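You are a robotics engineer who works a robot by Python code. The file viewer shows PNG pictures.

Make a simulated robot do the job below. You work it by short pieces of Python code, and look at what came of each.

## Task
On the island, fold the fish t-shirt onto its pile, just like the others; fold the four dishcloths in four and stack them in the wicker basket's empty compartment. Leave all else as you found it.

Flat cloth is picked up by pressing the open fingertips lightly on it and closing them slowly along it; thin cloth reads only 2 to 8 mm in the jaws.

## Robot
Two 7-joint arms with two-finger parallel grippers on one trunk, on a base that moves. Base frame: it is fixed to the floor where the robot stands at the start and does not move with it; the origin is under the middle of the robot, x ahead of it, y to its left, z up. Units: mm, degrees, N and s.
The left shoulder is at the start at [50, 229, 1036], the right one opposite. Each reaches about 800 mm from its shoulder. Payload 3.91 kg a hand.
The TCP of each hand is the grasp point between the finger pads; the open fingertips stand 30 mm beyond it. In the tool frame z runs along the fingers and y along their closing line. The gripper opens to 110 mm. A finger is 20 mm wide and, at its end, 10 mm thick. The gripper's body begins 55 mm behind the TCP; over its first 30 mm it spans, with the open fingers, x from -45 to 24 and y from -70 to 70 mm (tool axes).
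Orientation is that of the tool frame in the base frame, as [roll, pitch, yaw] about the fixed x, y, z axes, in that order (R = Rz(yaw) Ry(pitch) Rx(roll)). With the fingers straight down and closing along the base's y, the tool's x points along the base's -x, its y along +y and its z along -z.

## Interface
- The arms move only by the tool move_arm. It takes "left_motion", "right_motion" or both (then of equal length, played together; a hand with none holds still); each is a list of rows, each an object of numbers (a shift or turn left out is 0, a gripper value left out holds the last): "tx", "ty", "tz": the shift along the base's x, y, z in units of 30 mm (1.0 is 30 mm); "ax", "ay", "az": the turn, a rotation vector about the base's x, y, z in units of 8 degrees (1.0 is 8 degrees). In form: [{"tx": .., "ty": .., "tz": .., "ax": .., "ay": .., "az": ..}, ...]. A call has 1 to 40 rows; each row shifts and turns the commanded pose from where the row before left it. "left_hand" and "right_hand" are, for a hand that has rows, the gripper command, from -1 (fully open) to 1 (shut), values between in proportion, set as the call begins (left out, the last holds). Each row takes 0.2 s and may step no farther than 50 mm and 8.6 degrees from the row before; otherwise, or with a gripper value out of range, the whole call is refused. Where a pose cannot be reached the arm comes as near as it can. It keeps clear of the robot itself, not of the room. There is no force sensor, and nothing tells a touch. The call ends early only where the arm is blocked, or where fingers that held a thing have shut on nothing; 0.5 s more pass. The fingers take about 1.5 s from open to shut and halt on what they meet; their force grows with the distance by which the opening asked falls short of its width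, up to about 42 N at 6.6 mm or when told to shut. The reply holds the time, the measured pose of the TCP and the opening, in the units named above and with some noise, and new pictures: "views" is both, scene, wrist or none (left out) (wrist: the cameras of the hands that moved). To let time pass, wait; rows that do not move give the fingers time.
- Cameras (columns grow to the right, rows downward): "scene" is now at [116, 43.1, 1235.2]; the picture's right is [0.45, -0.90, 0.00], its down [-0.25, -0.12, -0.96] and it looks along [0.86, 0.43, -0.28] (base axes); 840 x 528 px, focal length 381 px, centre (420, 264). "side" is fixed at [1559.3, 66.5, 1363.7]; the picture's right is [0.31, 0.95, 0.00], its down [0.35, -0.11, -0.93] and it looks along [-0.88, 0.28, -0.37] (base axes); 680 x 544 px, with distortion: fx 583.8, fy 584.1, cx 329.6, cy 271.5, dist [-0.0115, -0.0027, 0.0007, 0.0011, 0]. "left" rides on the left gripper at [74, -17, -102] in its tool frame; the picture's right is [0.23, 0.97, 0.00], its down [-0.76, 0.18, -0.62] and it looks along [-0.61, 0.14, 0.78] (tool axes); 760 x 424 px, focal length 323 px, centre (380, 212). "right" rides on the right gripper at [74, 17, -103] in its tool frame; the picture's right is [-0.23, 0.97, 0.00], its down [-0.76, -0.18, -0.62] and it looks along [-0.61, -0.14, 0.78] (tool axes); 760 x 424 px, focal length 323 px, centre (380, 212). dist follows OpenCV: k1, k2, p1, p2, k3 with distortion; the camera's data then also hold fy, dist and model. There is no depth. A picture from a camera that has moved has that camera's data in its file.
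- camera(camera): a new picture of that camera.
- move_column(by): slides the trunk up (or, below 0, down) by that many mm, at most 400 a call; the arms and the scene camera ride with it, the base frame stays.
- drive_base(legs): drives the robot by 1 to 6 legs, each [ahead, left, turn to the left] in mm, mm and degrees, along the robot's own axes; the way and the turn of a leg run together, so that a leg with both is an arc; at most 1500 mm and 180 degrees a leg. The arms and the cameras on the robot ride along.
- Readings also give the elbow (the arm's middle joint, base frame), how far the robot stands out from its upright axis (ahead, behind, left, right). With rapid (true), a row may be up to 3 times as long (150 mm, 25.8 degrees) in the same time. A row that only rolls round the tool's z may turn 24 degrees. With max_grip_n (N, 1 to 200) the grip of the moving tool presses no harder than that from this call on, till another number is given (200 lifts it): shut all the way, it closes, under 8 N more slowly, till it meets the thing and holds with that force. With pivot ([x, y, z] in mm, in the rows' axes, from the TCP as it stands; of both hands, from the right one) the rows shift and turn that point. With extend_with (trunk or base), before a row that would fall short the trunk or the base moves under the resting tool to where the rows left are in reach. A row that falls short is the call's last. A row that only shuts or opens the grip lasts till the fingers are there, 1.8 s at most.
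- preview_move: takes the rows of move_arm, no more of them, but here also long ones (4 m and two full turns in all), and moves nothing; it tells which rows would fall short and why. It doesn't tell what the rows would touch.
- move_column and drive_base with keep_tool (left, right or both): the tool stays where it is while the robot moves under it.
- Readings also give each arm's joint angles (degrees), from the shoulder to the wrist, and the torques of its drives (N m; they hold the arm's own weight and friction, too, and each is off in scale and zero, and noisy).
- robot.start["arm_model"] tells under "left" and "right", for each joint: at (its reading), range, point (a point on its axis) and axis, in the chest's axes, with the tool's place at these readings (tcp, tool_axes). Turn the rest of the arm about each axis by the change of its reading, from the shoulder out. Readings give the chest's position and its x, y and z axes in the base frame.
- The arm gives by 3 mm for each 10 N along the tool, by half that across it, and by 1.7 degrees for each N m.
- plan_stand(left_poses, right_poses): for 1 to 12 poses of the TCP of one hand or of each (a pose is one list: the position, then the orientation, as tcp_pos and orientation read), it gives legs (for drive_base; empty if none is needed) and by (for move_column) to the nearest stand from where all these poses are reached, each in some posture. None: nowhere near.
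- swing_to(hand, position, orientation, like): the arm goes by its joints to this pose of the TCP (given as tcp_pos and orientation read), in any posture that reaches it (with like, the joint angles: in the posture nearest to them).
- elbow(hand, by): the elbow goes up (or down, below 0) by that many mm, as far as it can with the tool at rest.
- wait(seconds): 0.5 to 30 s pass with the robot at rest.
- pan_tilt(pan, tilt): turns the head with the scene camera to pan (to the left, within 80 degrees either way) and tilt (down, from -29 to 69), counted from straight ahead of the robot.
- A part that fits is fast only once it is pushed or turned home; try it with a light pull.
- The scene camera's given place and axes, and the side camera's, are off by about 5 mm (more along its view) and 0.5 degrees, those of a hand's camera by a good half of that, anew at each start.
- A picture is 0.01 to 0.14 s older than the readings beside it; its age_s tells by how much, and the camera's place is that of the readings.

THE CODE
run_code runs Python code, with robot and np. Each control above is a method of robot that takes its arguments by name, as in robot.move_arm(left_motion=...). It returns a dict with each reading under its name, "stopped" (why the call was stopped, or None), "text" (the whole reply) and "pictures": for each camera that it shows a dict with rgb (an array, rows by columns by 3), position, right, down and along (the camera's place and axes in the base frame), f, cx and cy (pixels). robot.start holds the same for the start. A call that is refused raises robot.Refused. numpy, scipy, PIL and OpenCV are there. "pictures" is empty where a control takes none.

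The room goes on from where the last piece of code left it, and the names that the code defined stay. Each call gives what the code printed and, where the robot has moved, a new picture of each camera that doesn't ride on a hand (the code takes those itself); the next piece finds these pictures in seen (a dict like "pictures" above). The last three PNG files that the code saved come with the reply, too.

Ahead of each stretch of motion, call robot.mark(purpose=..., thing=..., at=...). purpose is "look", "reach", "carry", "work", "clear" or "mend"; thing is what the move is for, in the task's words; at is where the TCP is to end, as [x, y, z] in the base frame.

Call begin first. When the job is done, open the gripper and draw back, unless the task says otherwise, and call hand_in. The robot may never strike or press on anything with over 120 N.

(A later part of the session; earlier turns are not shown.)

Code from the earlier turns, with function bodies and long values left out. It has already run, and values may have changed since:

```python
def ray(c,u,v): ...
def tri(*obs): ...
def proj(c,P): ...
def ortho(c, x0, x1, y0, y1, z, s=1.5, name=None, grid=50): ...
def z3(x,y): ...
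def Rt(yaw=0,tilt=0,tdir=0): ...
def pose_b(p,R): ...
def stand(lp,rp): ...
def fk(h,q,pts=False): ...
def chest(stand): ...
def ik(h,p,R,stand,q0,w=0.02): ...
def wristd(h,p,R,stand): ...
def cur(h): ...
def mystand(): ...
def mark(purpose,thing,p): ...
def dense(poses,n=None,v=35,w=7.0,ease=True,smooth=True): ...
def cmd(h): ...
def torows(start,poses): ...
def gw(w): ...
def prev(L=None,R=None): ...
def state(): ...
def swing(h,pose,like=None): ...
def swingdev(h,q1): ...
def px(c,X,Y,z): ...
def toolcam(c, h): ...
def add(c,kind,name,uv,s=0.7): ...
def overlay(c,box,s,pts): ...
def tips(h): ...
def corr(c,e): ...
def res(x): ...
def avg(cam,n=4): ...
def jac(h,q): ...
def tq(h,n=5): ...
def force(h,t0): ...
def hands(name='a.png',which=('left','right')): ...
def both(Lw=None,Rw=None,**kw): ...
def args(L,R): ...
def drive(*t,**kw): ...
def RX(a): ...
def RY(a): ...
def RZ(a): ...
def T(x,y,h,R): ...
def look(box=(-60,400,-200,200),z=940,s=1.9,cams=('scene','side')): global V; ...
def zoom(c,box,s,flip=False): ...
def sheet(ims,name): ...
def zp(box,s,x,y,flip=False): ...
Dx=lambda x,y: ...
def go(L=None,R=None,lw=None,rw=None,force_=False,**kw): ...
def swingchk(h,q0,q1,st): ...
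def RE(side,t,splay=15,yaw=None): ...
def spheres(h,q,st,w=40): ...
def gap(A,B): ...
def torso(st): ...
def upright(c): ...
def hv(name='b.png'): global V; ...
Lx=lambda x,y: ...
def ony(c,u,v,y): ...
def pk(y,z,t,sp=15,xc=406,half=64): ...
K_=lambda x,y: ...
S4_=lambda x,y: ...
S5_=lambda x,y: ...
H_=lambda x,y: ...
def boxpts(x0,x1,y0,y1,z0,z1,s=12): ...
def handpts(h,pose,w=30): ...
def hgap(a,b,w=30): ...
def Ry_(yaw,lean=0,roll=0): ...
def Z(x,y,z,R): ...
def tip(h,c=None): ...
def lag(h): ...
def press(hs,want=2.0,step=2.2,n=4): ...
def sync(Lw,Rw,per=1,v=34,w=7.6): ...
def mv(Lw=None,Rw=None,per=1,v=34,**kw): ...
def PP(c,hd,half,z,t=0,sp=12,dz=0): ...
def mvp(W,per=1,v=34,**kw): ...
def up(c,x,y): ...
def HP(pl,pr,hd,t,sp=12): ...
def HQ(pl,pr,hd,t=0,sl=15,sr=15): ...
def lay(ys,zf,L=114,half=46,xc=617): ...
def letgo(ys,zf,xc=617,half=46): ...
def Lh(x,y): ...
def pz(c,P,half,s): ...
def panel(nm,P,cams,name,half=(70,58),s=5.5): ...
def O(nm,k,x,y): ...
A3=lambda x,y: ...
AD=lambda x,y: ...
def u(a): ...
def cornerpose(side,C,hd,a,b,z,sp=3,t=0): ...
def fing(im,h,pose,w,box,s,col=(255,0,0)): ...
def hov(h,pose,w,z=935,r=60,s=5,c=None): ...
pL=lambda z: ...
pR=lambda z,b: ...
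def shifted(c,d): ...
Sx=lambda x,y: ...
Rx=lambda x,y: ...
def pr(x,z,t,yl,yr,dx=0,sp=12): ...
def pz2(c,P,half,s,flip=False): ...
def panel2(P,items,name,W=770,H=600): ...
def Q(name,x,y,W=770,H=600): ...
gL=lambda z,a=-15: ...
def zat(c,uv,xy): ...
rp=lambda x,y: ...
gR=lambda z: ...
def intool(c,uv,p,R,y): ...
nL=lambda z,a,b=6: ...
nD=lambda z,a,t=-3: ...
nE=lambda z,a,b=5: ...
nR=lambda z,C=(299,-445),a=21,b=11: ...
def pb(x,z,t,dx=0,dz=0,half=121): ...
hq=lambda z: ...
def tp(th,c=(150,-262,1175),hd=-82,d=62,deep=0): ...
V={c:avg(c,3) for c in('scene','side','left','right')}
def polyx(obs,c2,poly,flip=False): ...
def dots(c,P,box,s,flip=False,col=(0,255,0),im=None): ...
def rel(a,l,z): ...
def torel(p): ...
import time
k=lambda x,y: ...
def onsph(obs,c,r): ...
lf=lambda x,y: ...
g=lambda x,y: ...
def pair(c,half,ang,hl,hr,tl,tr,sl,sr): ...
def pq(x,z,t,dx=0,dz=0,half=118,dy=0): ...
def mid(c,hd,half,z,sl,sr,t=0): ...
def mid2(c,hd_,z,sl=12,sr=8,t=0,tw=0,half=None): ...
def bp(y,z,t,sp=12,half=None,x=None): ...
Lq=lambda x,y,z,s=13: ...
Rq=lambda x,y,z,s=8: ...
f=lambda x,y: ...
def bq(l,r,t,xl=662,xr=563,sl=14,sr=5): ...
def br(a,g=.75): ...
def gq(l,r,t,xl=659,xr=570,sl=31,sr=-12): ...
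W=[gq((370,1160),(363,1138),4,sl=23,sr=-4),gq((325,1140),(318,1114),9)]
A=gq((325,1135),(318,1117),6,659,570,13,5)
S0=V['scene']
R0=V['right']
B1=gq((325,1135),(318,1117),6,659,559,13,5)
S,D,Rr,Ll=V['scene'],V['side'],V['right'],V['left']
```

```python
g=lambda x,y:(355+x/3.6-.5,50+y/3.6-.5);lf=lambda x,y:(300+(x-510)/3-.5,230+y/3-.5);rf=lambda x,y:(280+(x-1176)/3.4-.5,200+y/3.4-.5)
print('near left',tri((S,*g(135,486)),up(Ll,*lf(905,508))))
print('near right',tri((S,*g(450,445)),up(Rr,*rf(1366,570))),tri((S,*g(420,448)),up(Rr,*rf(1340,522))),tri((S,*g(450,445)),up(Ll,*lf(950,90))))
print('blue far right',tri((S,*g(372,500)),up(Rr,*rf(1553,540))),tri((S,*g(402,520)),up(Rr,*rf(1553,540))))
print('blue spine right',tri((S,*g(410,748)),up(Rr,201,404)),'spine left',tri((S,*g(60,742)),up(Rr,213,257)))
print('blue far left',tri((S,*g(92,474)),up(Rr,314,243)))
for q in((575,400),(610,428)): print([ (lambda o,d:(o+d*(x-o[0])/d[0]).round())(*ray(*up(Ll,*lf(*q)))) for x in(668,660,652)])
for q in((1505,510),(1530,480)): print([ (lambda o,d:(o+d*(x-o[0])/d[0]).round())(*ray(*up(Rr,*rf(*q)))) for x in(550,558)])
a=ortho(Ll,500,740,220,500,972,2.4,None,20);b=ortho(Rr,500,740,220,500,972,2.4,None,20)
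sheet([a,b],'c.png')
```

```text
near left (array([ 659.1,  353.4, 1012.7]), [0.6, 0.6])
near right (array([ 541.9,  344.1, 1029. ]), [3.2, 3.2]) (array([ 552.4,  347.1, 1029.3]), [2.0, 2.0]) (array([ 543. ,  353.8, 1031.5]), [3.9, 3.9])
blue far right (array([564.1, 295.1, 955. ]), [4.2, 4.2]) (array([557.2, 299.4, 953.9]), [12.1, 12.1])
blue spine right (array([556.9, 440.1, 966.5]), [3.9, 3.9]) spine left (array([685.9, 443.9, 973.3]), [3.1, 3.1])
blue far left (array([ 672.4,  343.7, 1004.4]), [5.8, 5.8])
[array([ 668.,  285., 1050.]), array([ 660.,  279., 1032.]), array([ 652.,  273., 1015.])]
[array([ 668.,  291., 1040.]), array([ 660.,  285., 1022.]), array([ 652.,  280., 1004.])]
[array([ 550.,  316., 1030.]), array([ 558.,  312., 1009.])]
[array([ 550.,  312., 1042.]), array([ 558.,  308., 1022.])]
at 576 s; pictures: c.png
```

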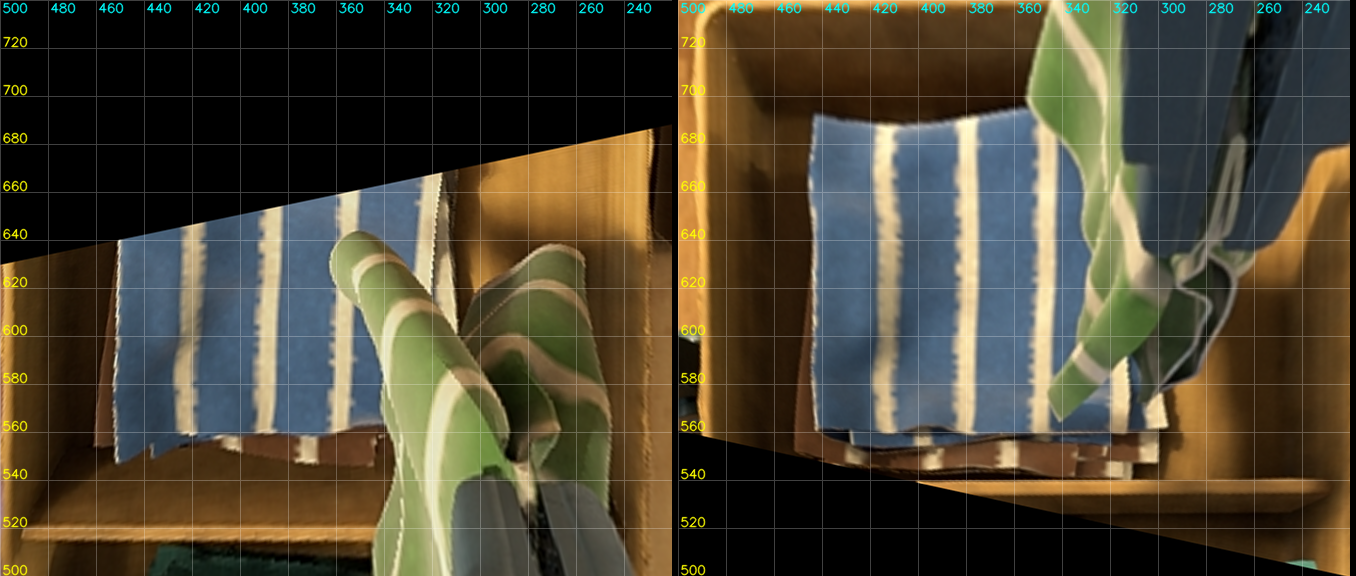

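```python
def gq2(l,r,t,xl=663,xr=566): return gq(l,r,t,xl,xr,13,5)
W=[gq2((292,1114),(282,1088),17,662,564),gq2((292,1094),(281,1060),23),gq2((322,1088),(309,1053),23),gq2((371,1073),(352,1042),23),gq2((391,1047),(368,1021),25),gq2((409,1020),(383,1001),28),gq2((425,997),(397,987),31)]
def rp(h,pose,d): return tip(h,pose)-d*pose[1][:,2]+(np.array([0,7,0]) if h=='right' else 0)
print(np.linalg.norm(rp('left',cur('left'),12)-rp('right',cur('right'),38)),[(hgap(a,b,4),np.linalg.norm(rp('left',a,12)-rp('right',b,38)).round()) for a,b in W])
mark('carry','green dishcloth',W[-1][0][0])
mvp(W,[3,2,3,4,3,3,2])
hv('b.png');S,D,Rr,Ll=V['scene'],V['side'],V['right'],V['left']
Lz=avg('left',6);Rz=avg('right',6)
sheet([br(zoom(Lz,(195,220,475,380),5.4,True))],'a.png');sheet([br(zoom(Rz,(320,220,540,350),6.5,True))],'c.png')
```

```text
104.750328587989 [(39, np.float64(104.0)), (39, np.float64(104.0)), (38, np.float64(104.0)), (39, np.float64(103.0)), (39, np.float64(103.0)), (38, np.float64(103.0)), (38, np.float64(104.0))]
t 580.7 stand [ 615.4  846.4  -89.5 1240.3]
 left: tcp [ 668.1  440.2 1022. ] tip [661.3 425.1 997. ] z [-0.23 -0.5  -0.83] y [ 0.   -0.86  0.52] w 2.1 q [  97.   32. -110.  128.   50.  -65.   14.] tq [10.63, -0.5, 5.65, 0.2, -0.36, -0.1, -0.05]
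 right: tcp [ 562.5  412.6 1012.6] tip [565.1 397.2 987. ] z [ 0.09 -0.51 -0.85] y [ 0.    0.86 -0.51] w 4.2 q [  89.   31. -102.  122.   50.  -78.    8.] tq [11.51, -0.05, 5.63, 0.25, -0.52, -0.17, -0.06]
at 581 s; pictures: scene, side, b.png, a.png, c.png
```

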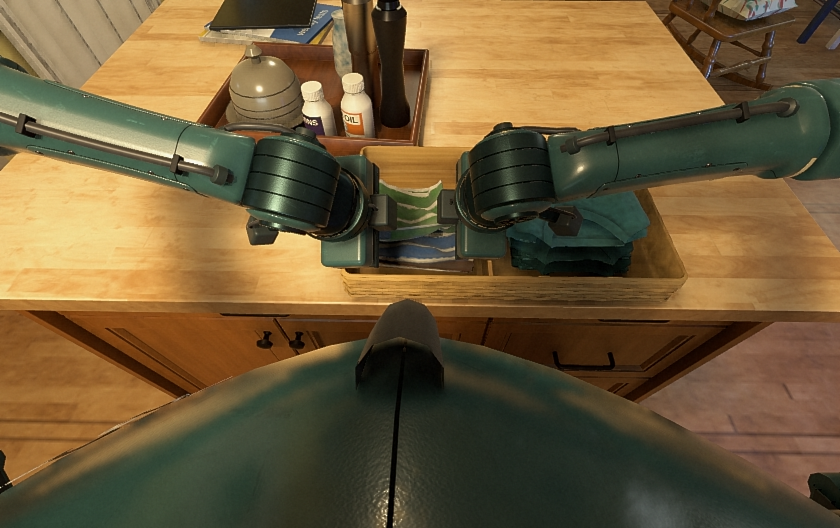

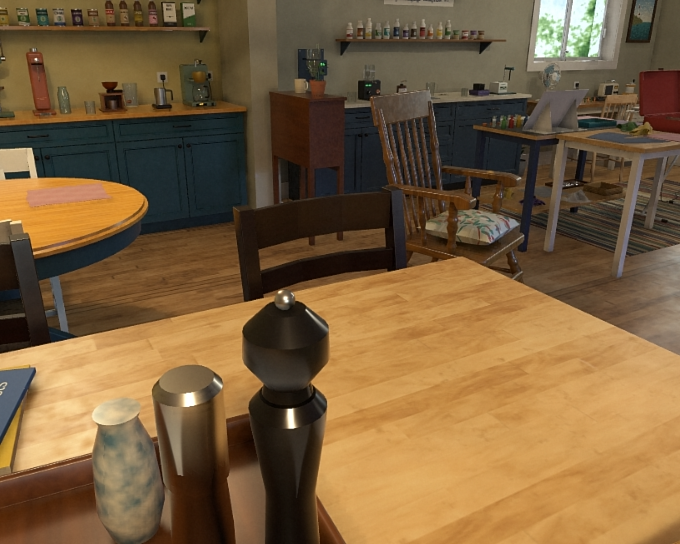

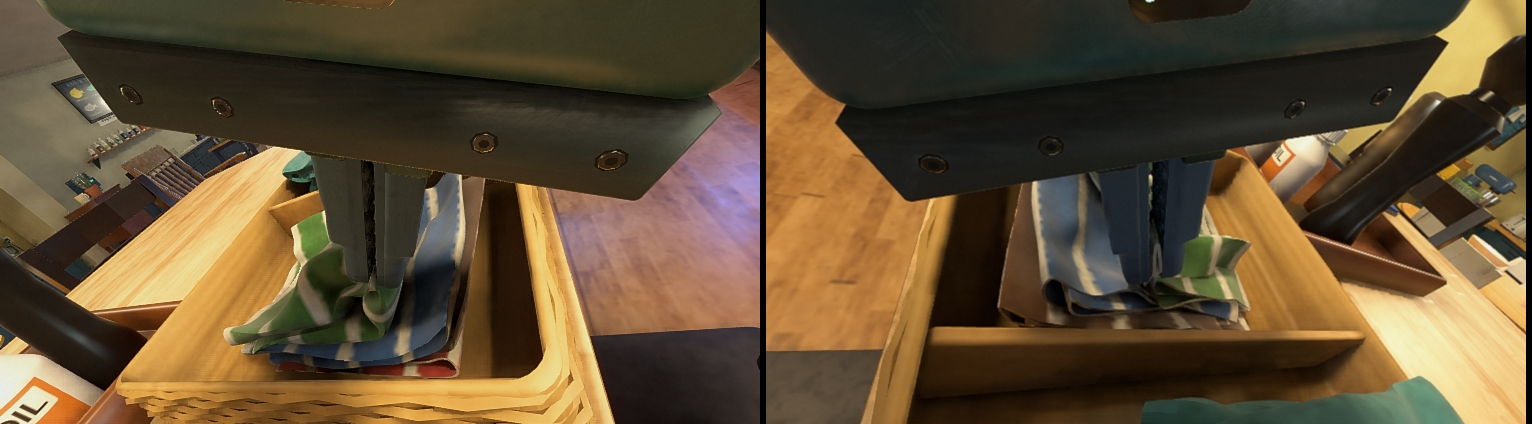

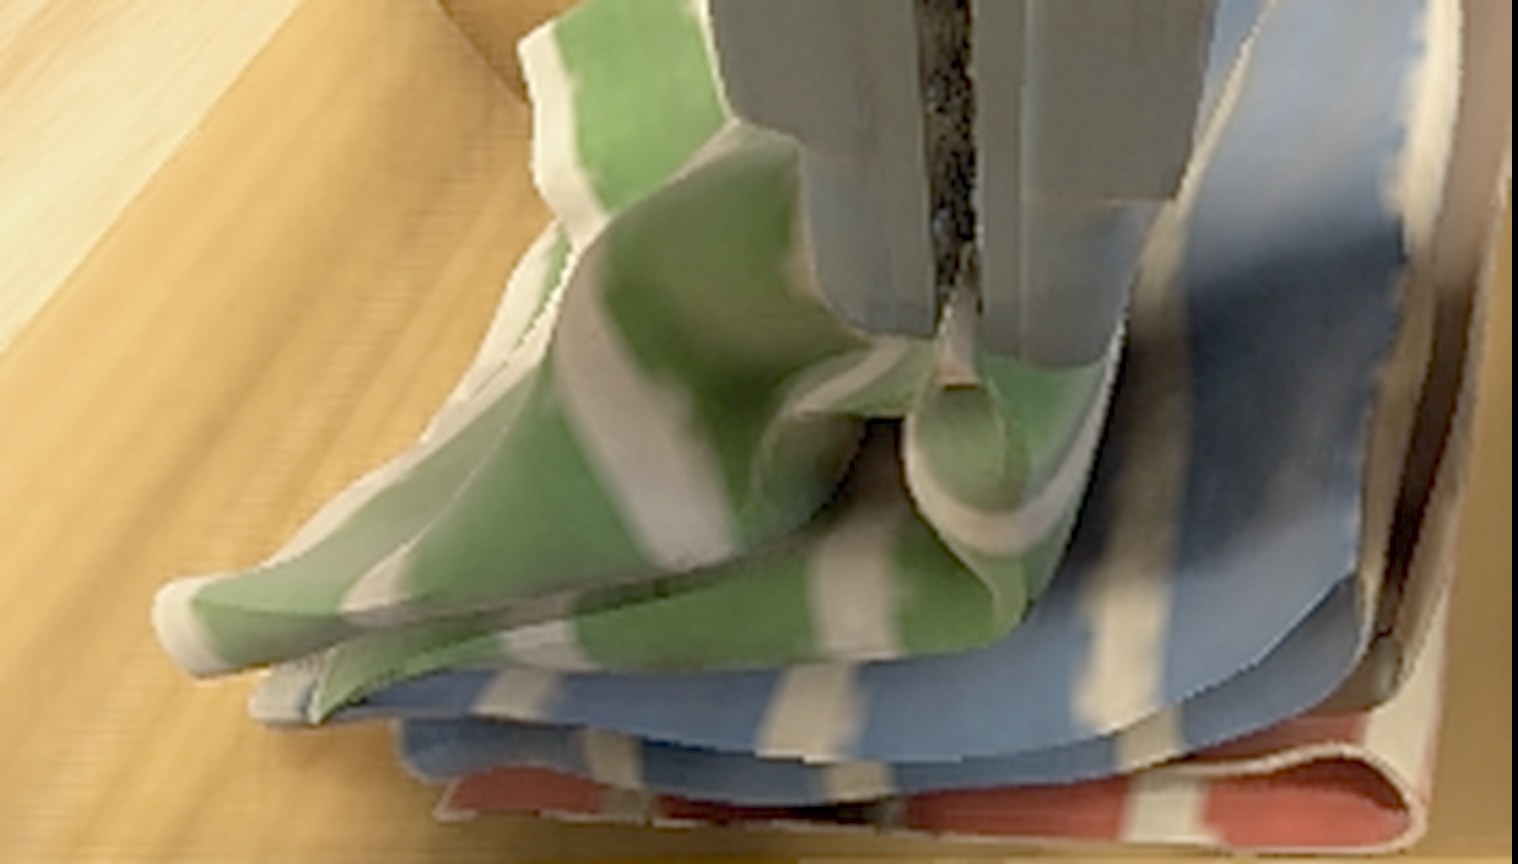

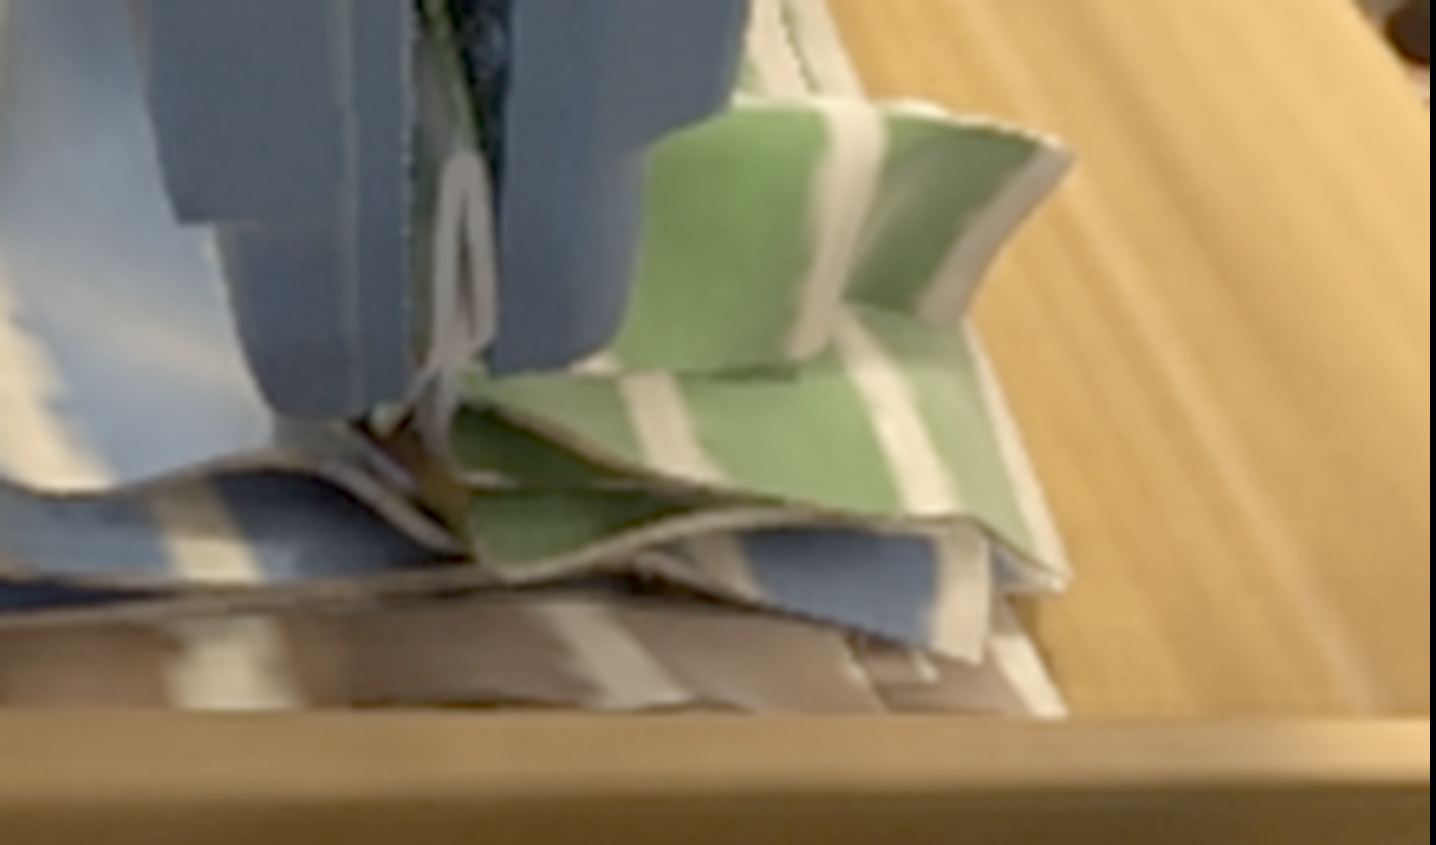

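```python
A=gq2((441,995),(414,986),32)
mark('carry','green dishcloth',A[0][0])
mvp([A],[2],quiet=True)
W=[gq2((442,996),(416,987),32),gq2((454,999),(446,993),30),gq((458,1028),(458,1024),20,666,560,13,5),gq((445,1085),(445,1085),10,690,540,13,8),gq((420,1120),(420,1120),5,715,510,12,10)]
mark('clear','green dishcloth',W[-1][0][0])
mvp(W,[2,3,2,3,3],lw=20,rw=20)
hv('b.png');S,D,Rr,Ll=V['scene'],V['side'],V['right'],V['left']
ortho(S,500,740,240,500,980,3.4,'c.png',20);sheet([zoom(Ll,(240,200,520,424),2.8,True),zoom(Rr,(240,180,520,404),2.8,True)],'a.png')
```

```text
t 585.0 stand [ 615.1  846.7  -89.5 1238.1]
 left: tcp [ 720.1  422.2 1149.4] tip [ 713.9  419.6 1120.2] z [-0.21 -0.09 -0.97] y [-0.   -1.    0.09] w 20.2 q [110.  40. -96. 110. 107. -78. -22.] tq [11.39, -1.17, 6.13, -1.15, -0.07, 0.18, 0.05]
 right: tcp [ 503.5  422.9 1150.4] tip [ 508.8  420.3 1121. ] z [ 0.17 -0.09 -0.98] y [-0.    1.   -0.09] w 20.4 q [ 99.  42. -83. 112. 100. -89. -19.] tq [11.97, -0.04, 5.88, -1.55, -0.21, 0.04, -0.04]
at 585 s; pictures: scene, side, b.png, c.png, a.png
```

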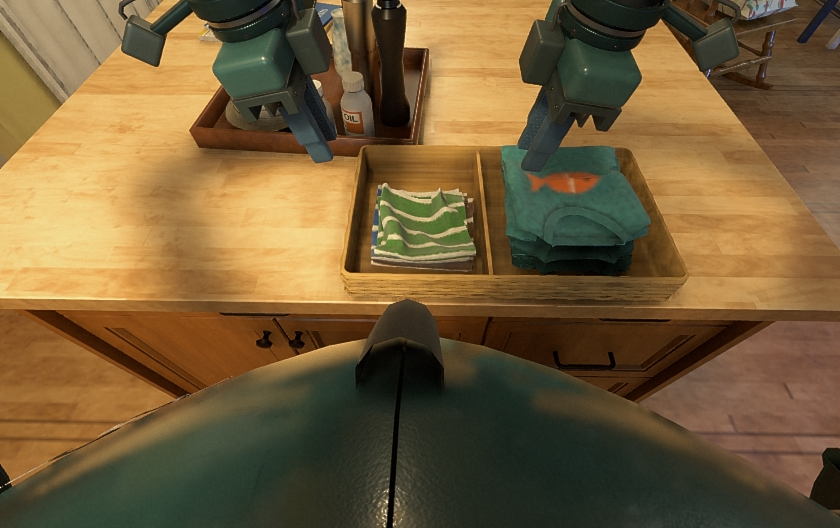

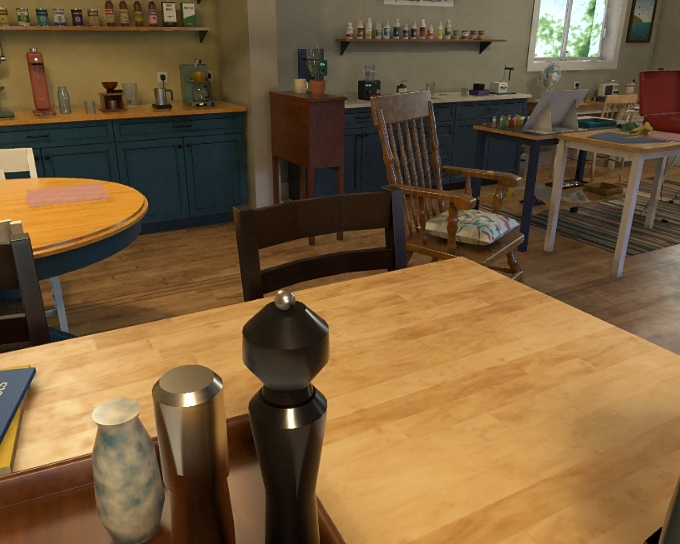

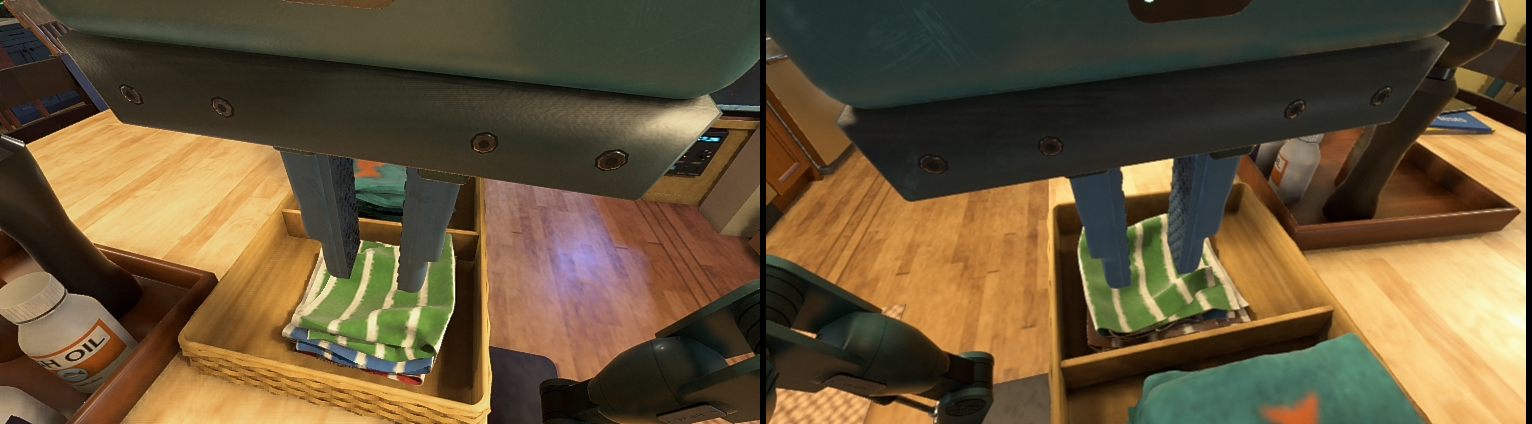

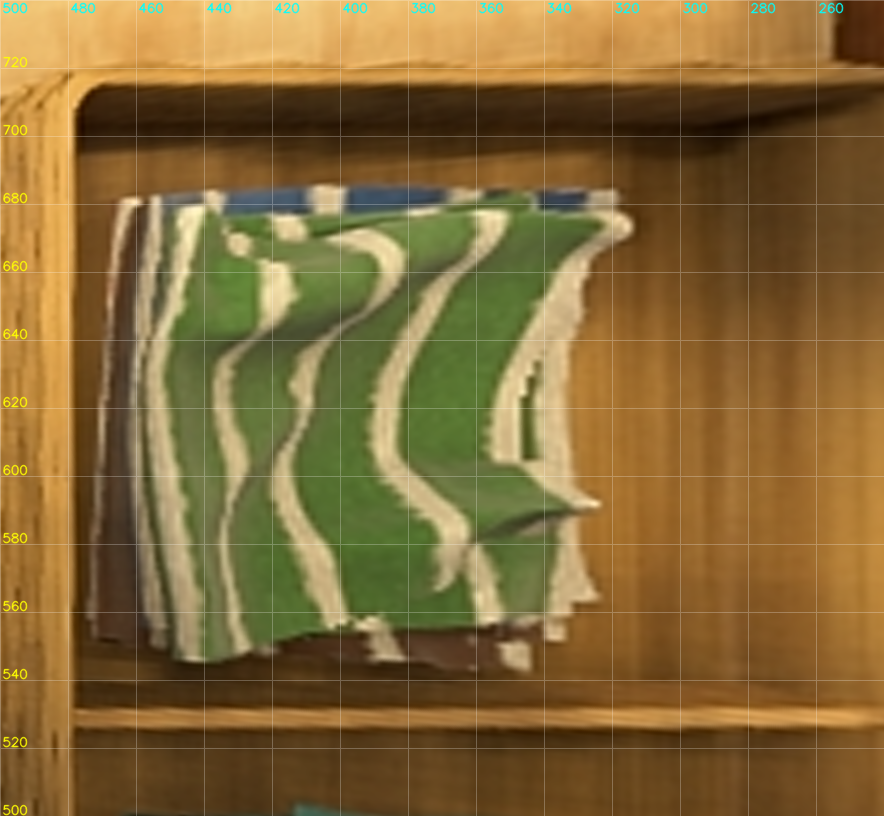

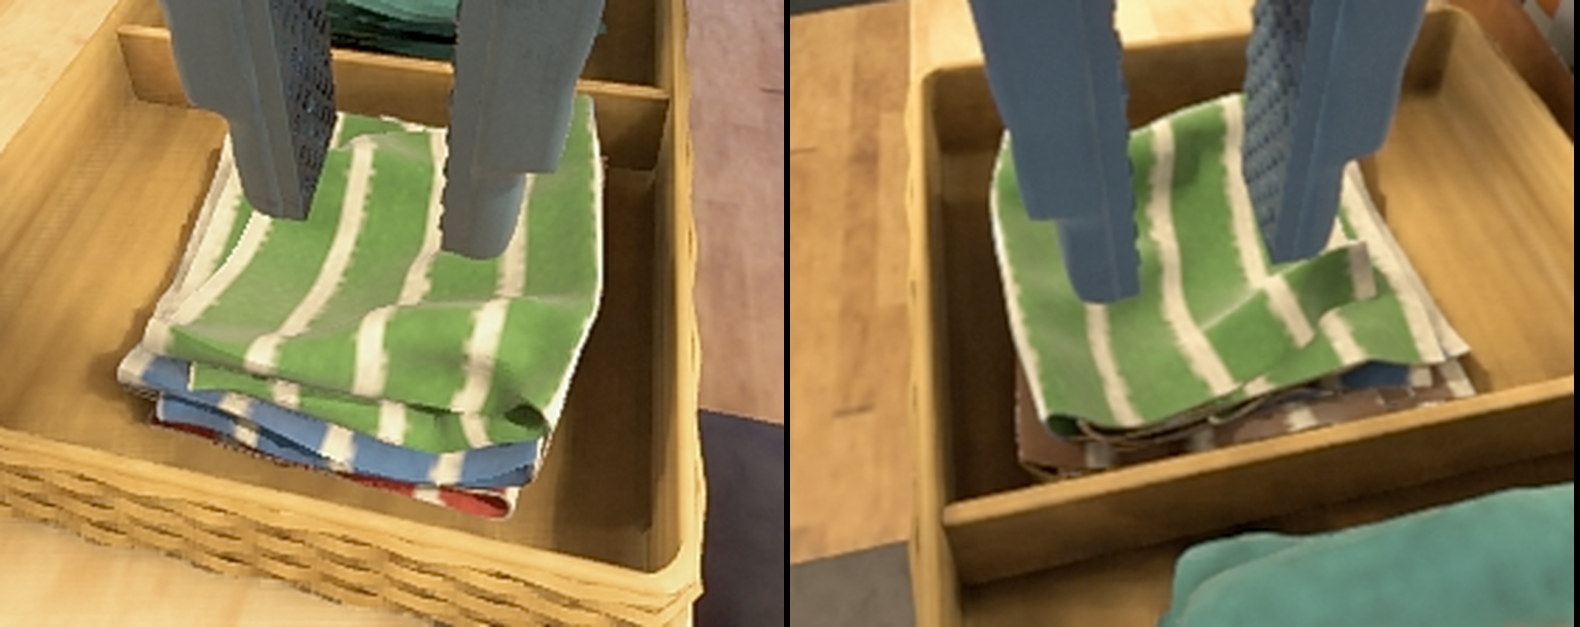

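```python
Sz=avg('scene',8);Rz=avg('right',8);Lz=avg('left',8)
sheet([zoom(Sz,(365,175,485,275),8),zoom(Rz,(380,240,490,330),7,True)],'a.png')
s2=lambda x,y:tuple(proj(Sz,(x,y,980))[0][0])
print(s2(592,324),s2(582,362))
print('apex hem',tri((Sz,*s2(592,324)),up(Rz,444.5,265.5)))
print('apex stripe',tri((Sz,*s2(581,362)),up(Rz,412,279)))
print('edge stripe',tri((Sz,*s2(566,370)),up(Rz,423,303)))
print('inner corner',tri((Sz,*s2(556,340)),up(Rz,472,309)))
print('left far',tri((Sz,*s2(674,315)),up(Lz,291,319)))
print('left hump',tri((Sz,*s2(662,381)),up(Lz,374,311)),tri((Sz,*s2(652,413)),up(Lz,415,307)))
print('spine right',tri((Sz,*s2(546,448)),up(Rz,332,327)))
```

```text
(np.float64(438.9274167363171), np.float64(187.642994809147)) (np.float64(446.2243617063972), np.float64(206.30002748786387))
apex hem (array([594. , 332.5, 992.1]), [3.3, 3.3])
apex stripe (array([583.7, 369.3, 992.3]), [3.8, 3.8])
edge stripe (array([567.2, 361.6, 975.6]), [3.7, 3.7])
inner corner (array([556.3, 315.8, 964.2]), [6.6, 6.6])
left far (array([673.8, 324.6, 986.6]), [2.0, 2.0])
left hump (array([660.1, 397.2, 997.3]), [0.4, 0.4]) (array([650.6, 430.2, 999.6]), [0.8, 0.8])
spine right (array([550.7, 448.9, 988.4]), [5.7, 5.7])
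at 585 s; pictures: a.png
```

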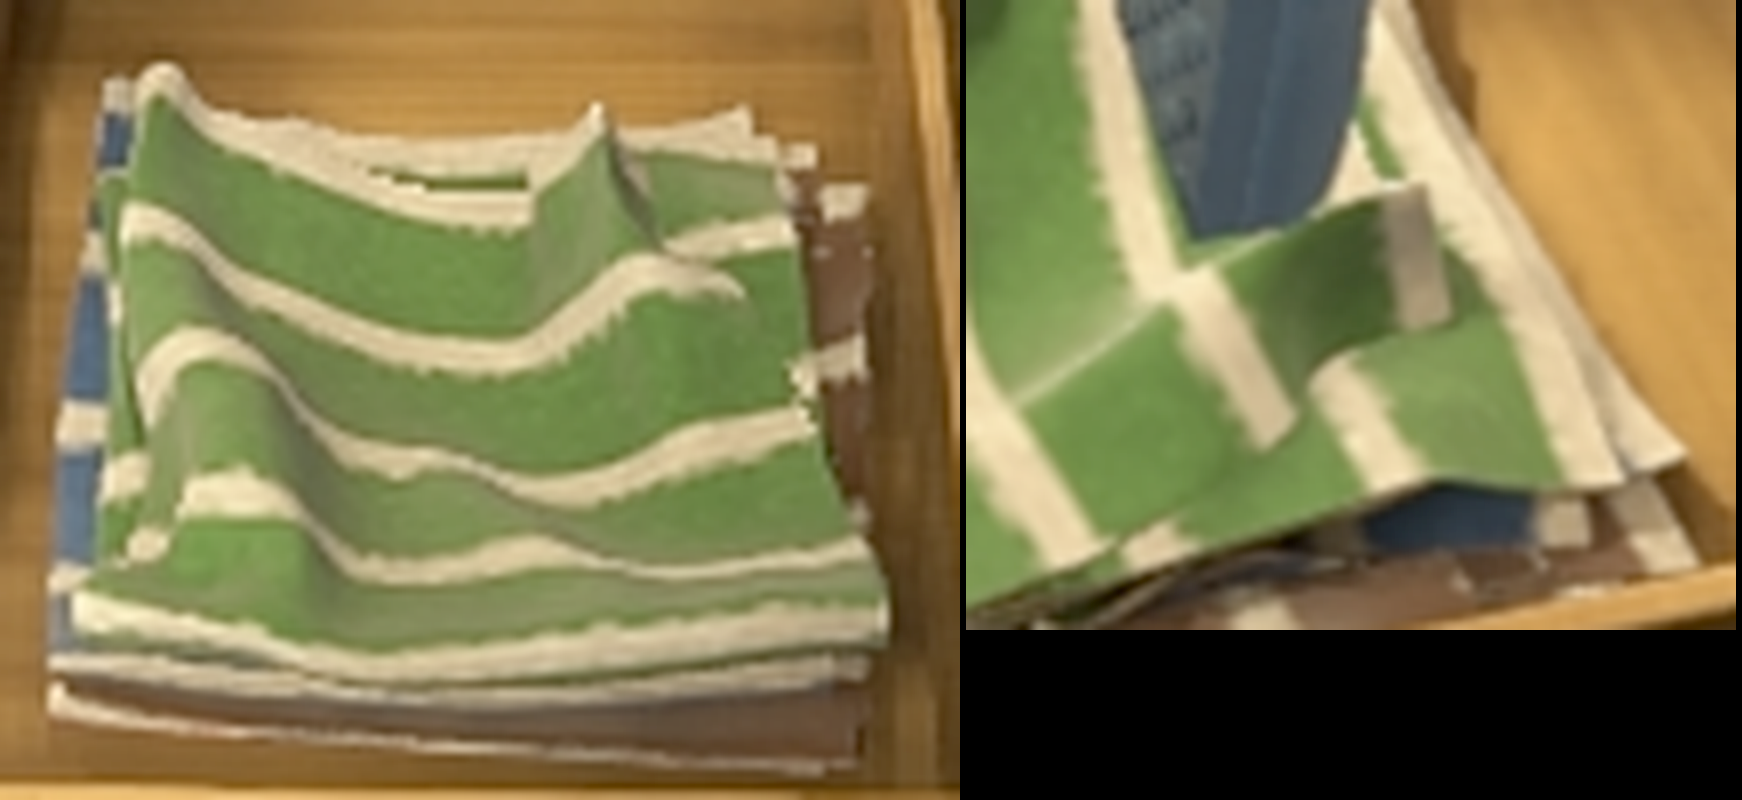

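```python
state()
hv('now.png')
```

```text
 left: tcp [ 720.1  422.2 1149.4] tip [ 713.9  419.6 1120.2] z [-0.21 -0.09 -0.97] y [-0.   -1.    0.09] w 20.2 q [110.  40. -96. 110. 107. -78. -22.] tq [11.39, -1.17, 6.13, -1.15, -0.07, 0.18, 0.05]
 right: tcp [ 503.5  422.9 1150.4] tip [ 508.8  420.3 1121. ] z [ 0.17 -0.09 -0.98] y [-0.    1.   -0.09] w 20.4 q [ 99.  42. -83. 112. 100. -89. -19.] tq [11.97, -0.04, 5.88, -1.55, -0.21, 0.04, -0.04]
at 585 s; pictures: now.png
```

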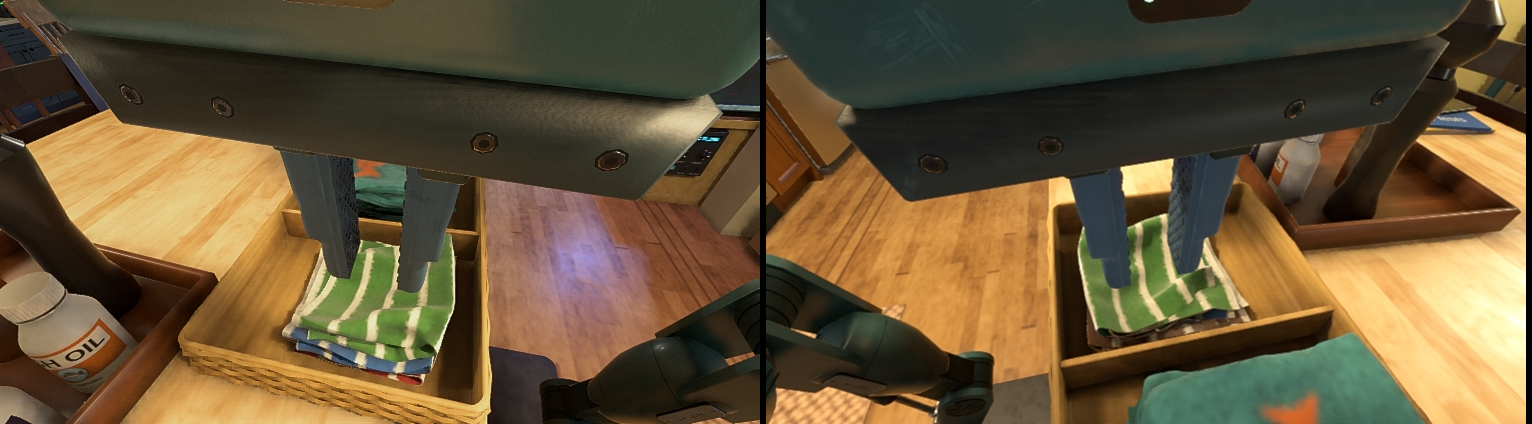

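```python
print(V.keys() if hasattr(V,'keys') else type(V))
S=avg('scene',4); Lz=avg('left',4); Rz=avg('right',4)
print(proj(S,np.array([600,380,980.])))
from PIL import Image
Image.fromarray(S['rgb'].astype(np.uint8)).save('s.png')
```

```text
dict_keys(['scene', 'side', 'left', 'right'])
(array([[433.74733452, 215.49197878]]), array([537.28822769]))
at 585 s; pictures: s.png
```

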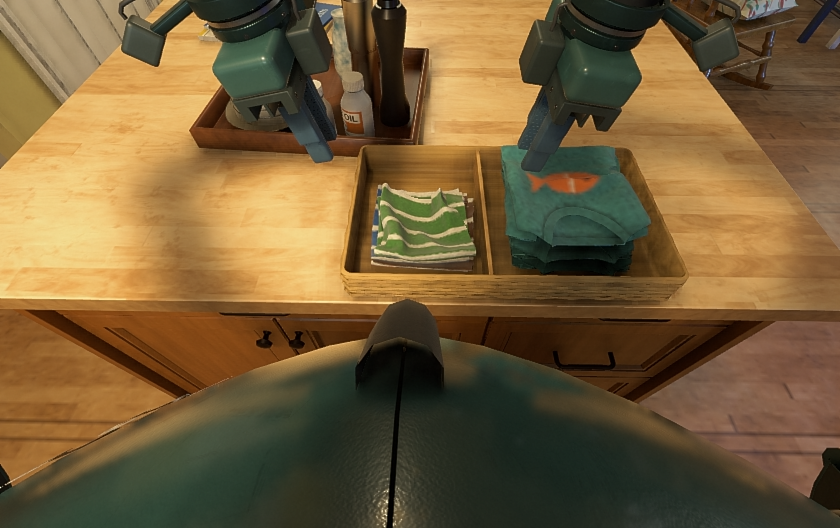

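```python
S=avg('scene',8); Lz=avg('left',6); Rz=avg('right',6); D=avg('side',6)
a=zoom(S,(355,165,495,285),7)
Image.fromarray(a).save('a.png')
b=zoom(Lz,(265,220,475,400),4,True); c=zoom(Rz,(300,195,510,375),4,True)
sheet([b,c],'b.png')
uv,_=proj(D,np.array([[600,380,980.]])); print(uv)
u,v=uv[0].astype(int)
Image.fromarray(zoom(D,(max(0,u-90),max(0,v-60),u+90,v+60),5)).save('c.png')
```

```text
[[707.81910238 941.48838093]]
at 585 s; pictures: a.png, b.png, c.png
```

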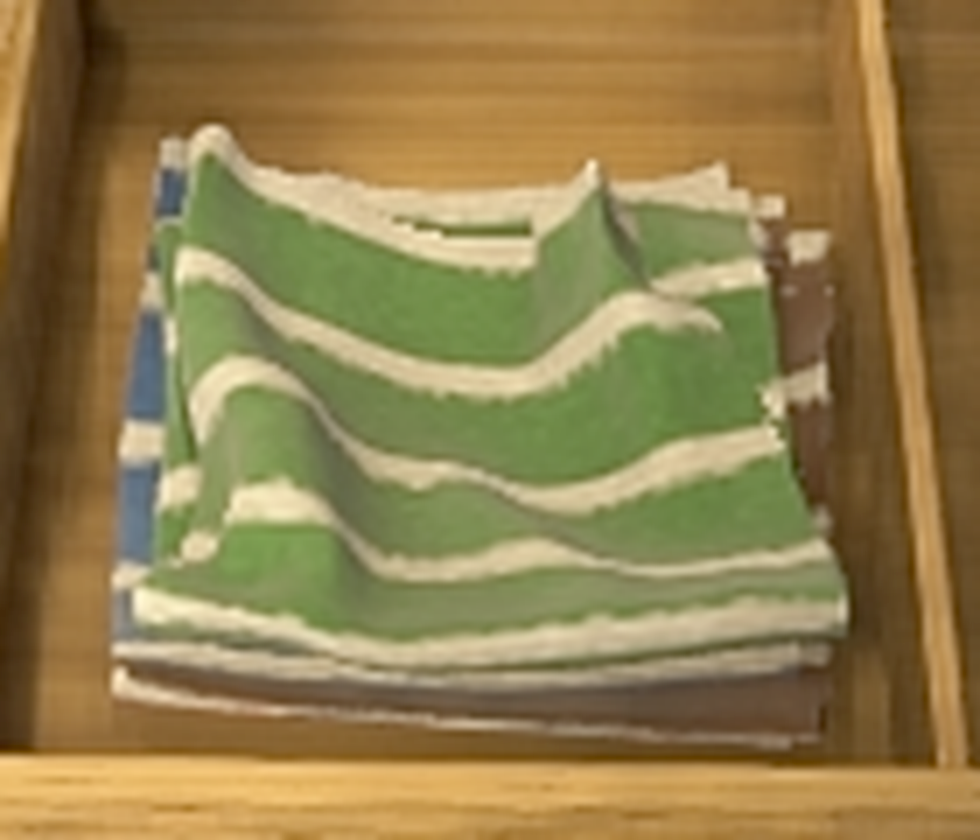

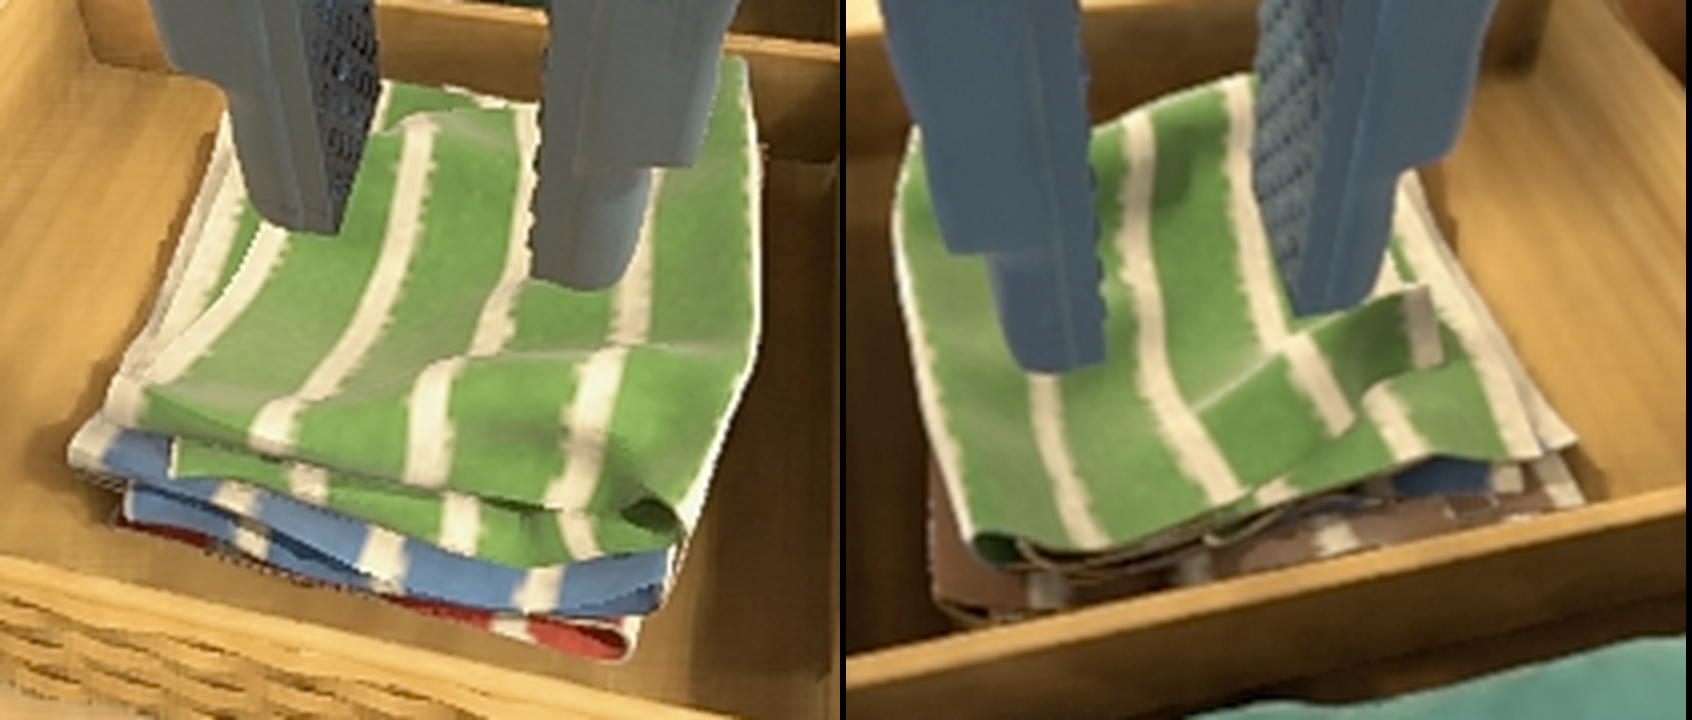

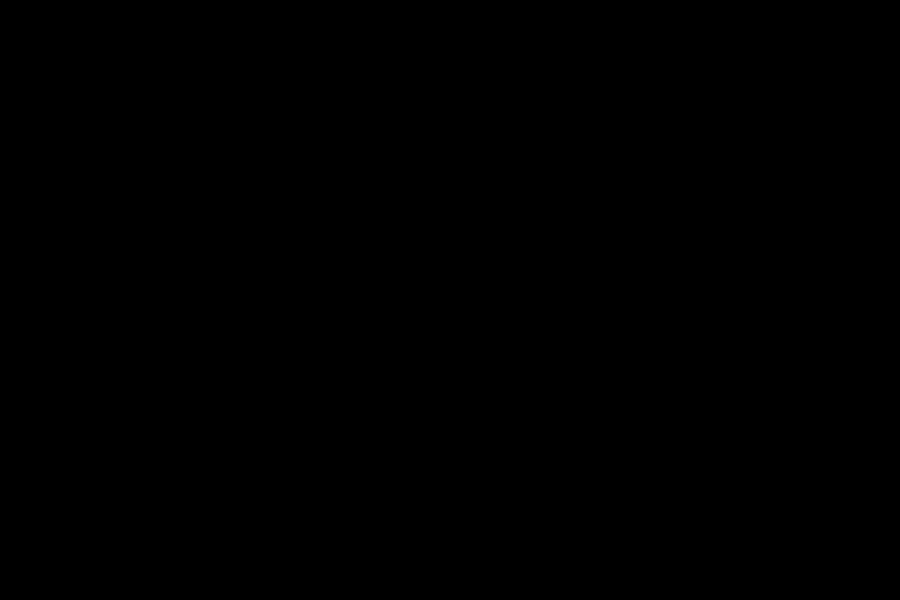

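```python
Rp=RZ(-180)@RE('right',0,12)
print(Rp.round(2))
P1=Z(590,350,1030,Rp); P2=Z(592,340,980,Rp); P3=Z(570,335,1005,Rp)
for P in (P1,P2,P3): print(hgap(cur('left'),P,25))
L_,R_=sync(None,[P1,P2,P3],1,34)
print(prev(L_,R_))
Rz0=Rz
```

```text
[[ 0.    1.    0.  ]
 [ 0.98 -0.   -0.21]
 [-0.21  0.   -0.98]]
44
44
65
PREVIEW every row is in reach
None
at 585 s; pictures: scene, side
```

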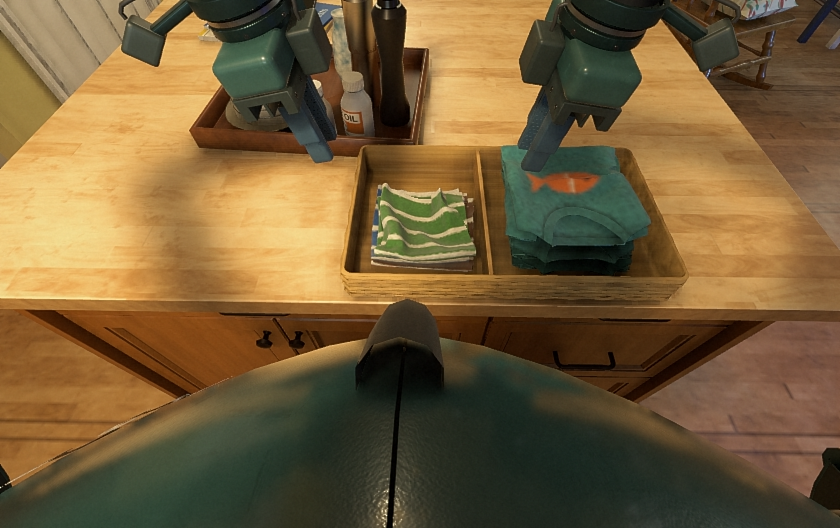

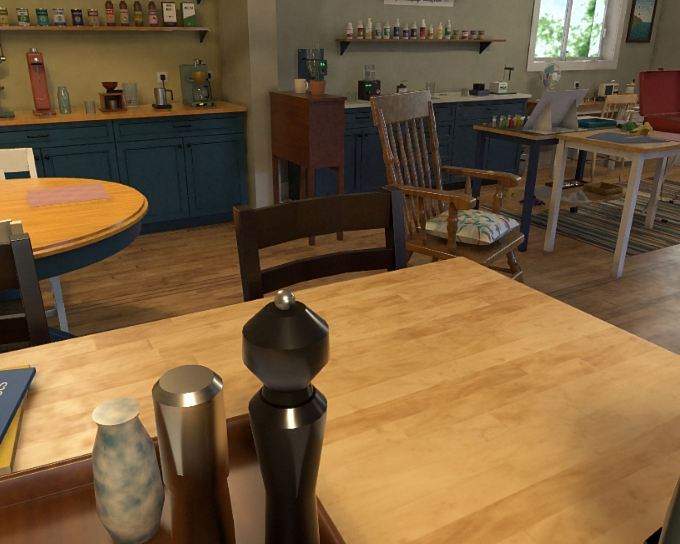

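```python
P1=Z(590,348,1022,Rp)
L_,R_=sync(None,[P1],1,34)
g=[hgap(cur('left'),p,28) for p in R_]; print(g)
assert min(g)>25
mark('mend','green dishcloth',P1[0])
go(None,R_,rw=28)
Rz=avg('right',5); S=avg('scene',5)
Image.fromarray(zoom(Rz,(180,120,600,424),3,True)).save('a.png')
Image.fromarray(zoom(S,(335,125,515,285),5)).save('b.png')
```

```text
[132, 118, 106, 94, 82, 72, 62, 55, 51, 50, 54, 44]
t 587.9 stand [ 615.3  846.7  -89.5 1238. ]
 left: tcp [ 720.   422.3 1149.7] tip [ 713.9  419.6 1120.5] z [-0.21 -0.09 -0.97] y [-0.   -1.    0.09] w 20.2 q [110.  40. -96. 110. 107. -78. -22.] tq [10.56, -0.64, 5.68, -1.02, -0.06, 0.28, 0.04]
 right: tcp [ 588.8  354.  1052. ] tip [ 588.7  347.8 1022.6] z [-0.   -0.21 -0.98] y [ 1.   -0.01 -0.  ] w 28.3 q [ 94.  20. -95.  93.  82. -84.  76.] tq [13.46, 0.02, 6.36, -0.78, -0.36, -0.1, 0.01]
at 588 s; pictures: scene, side, a.png, b.png
```

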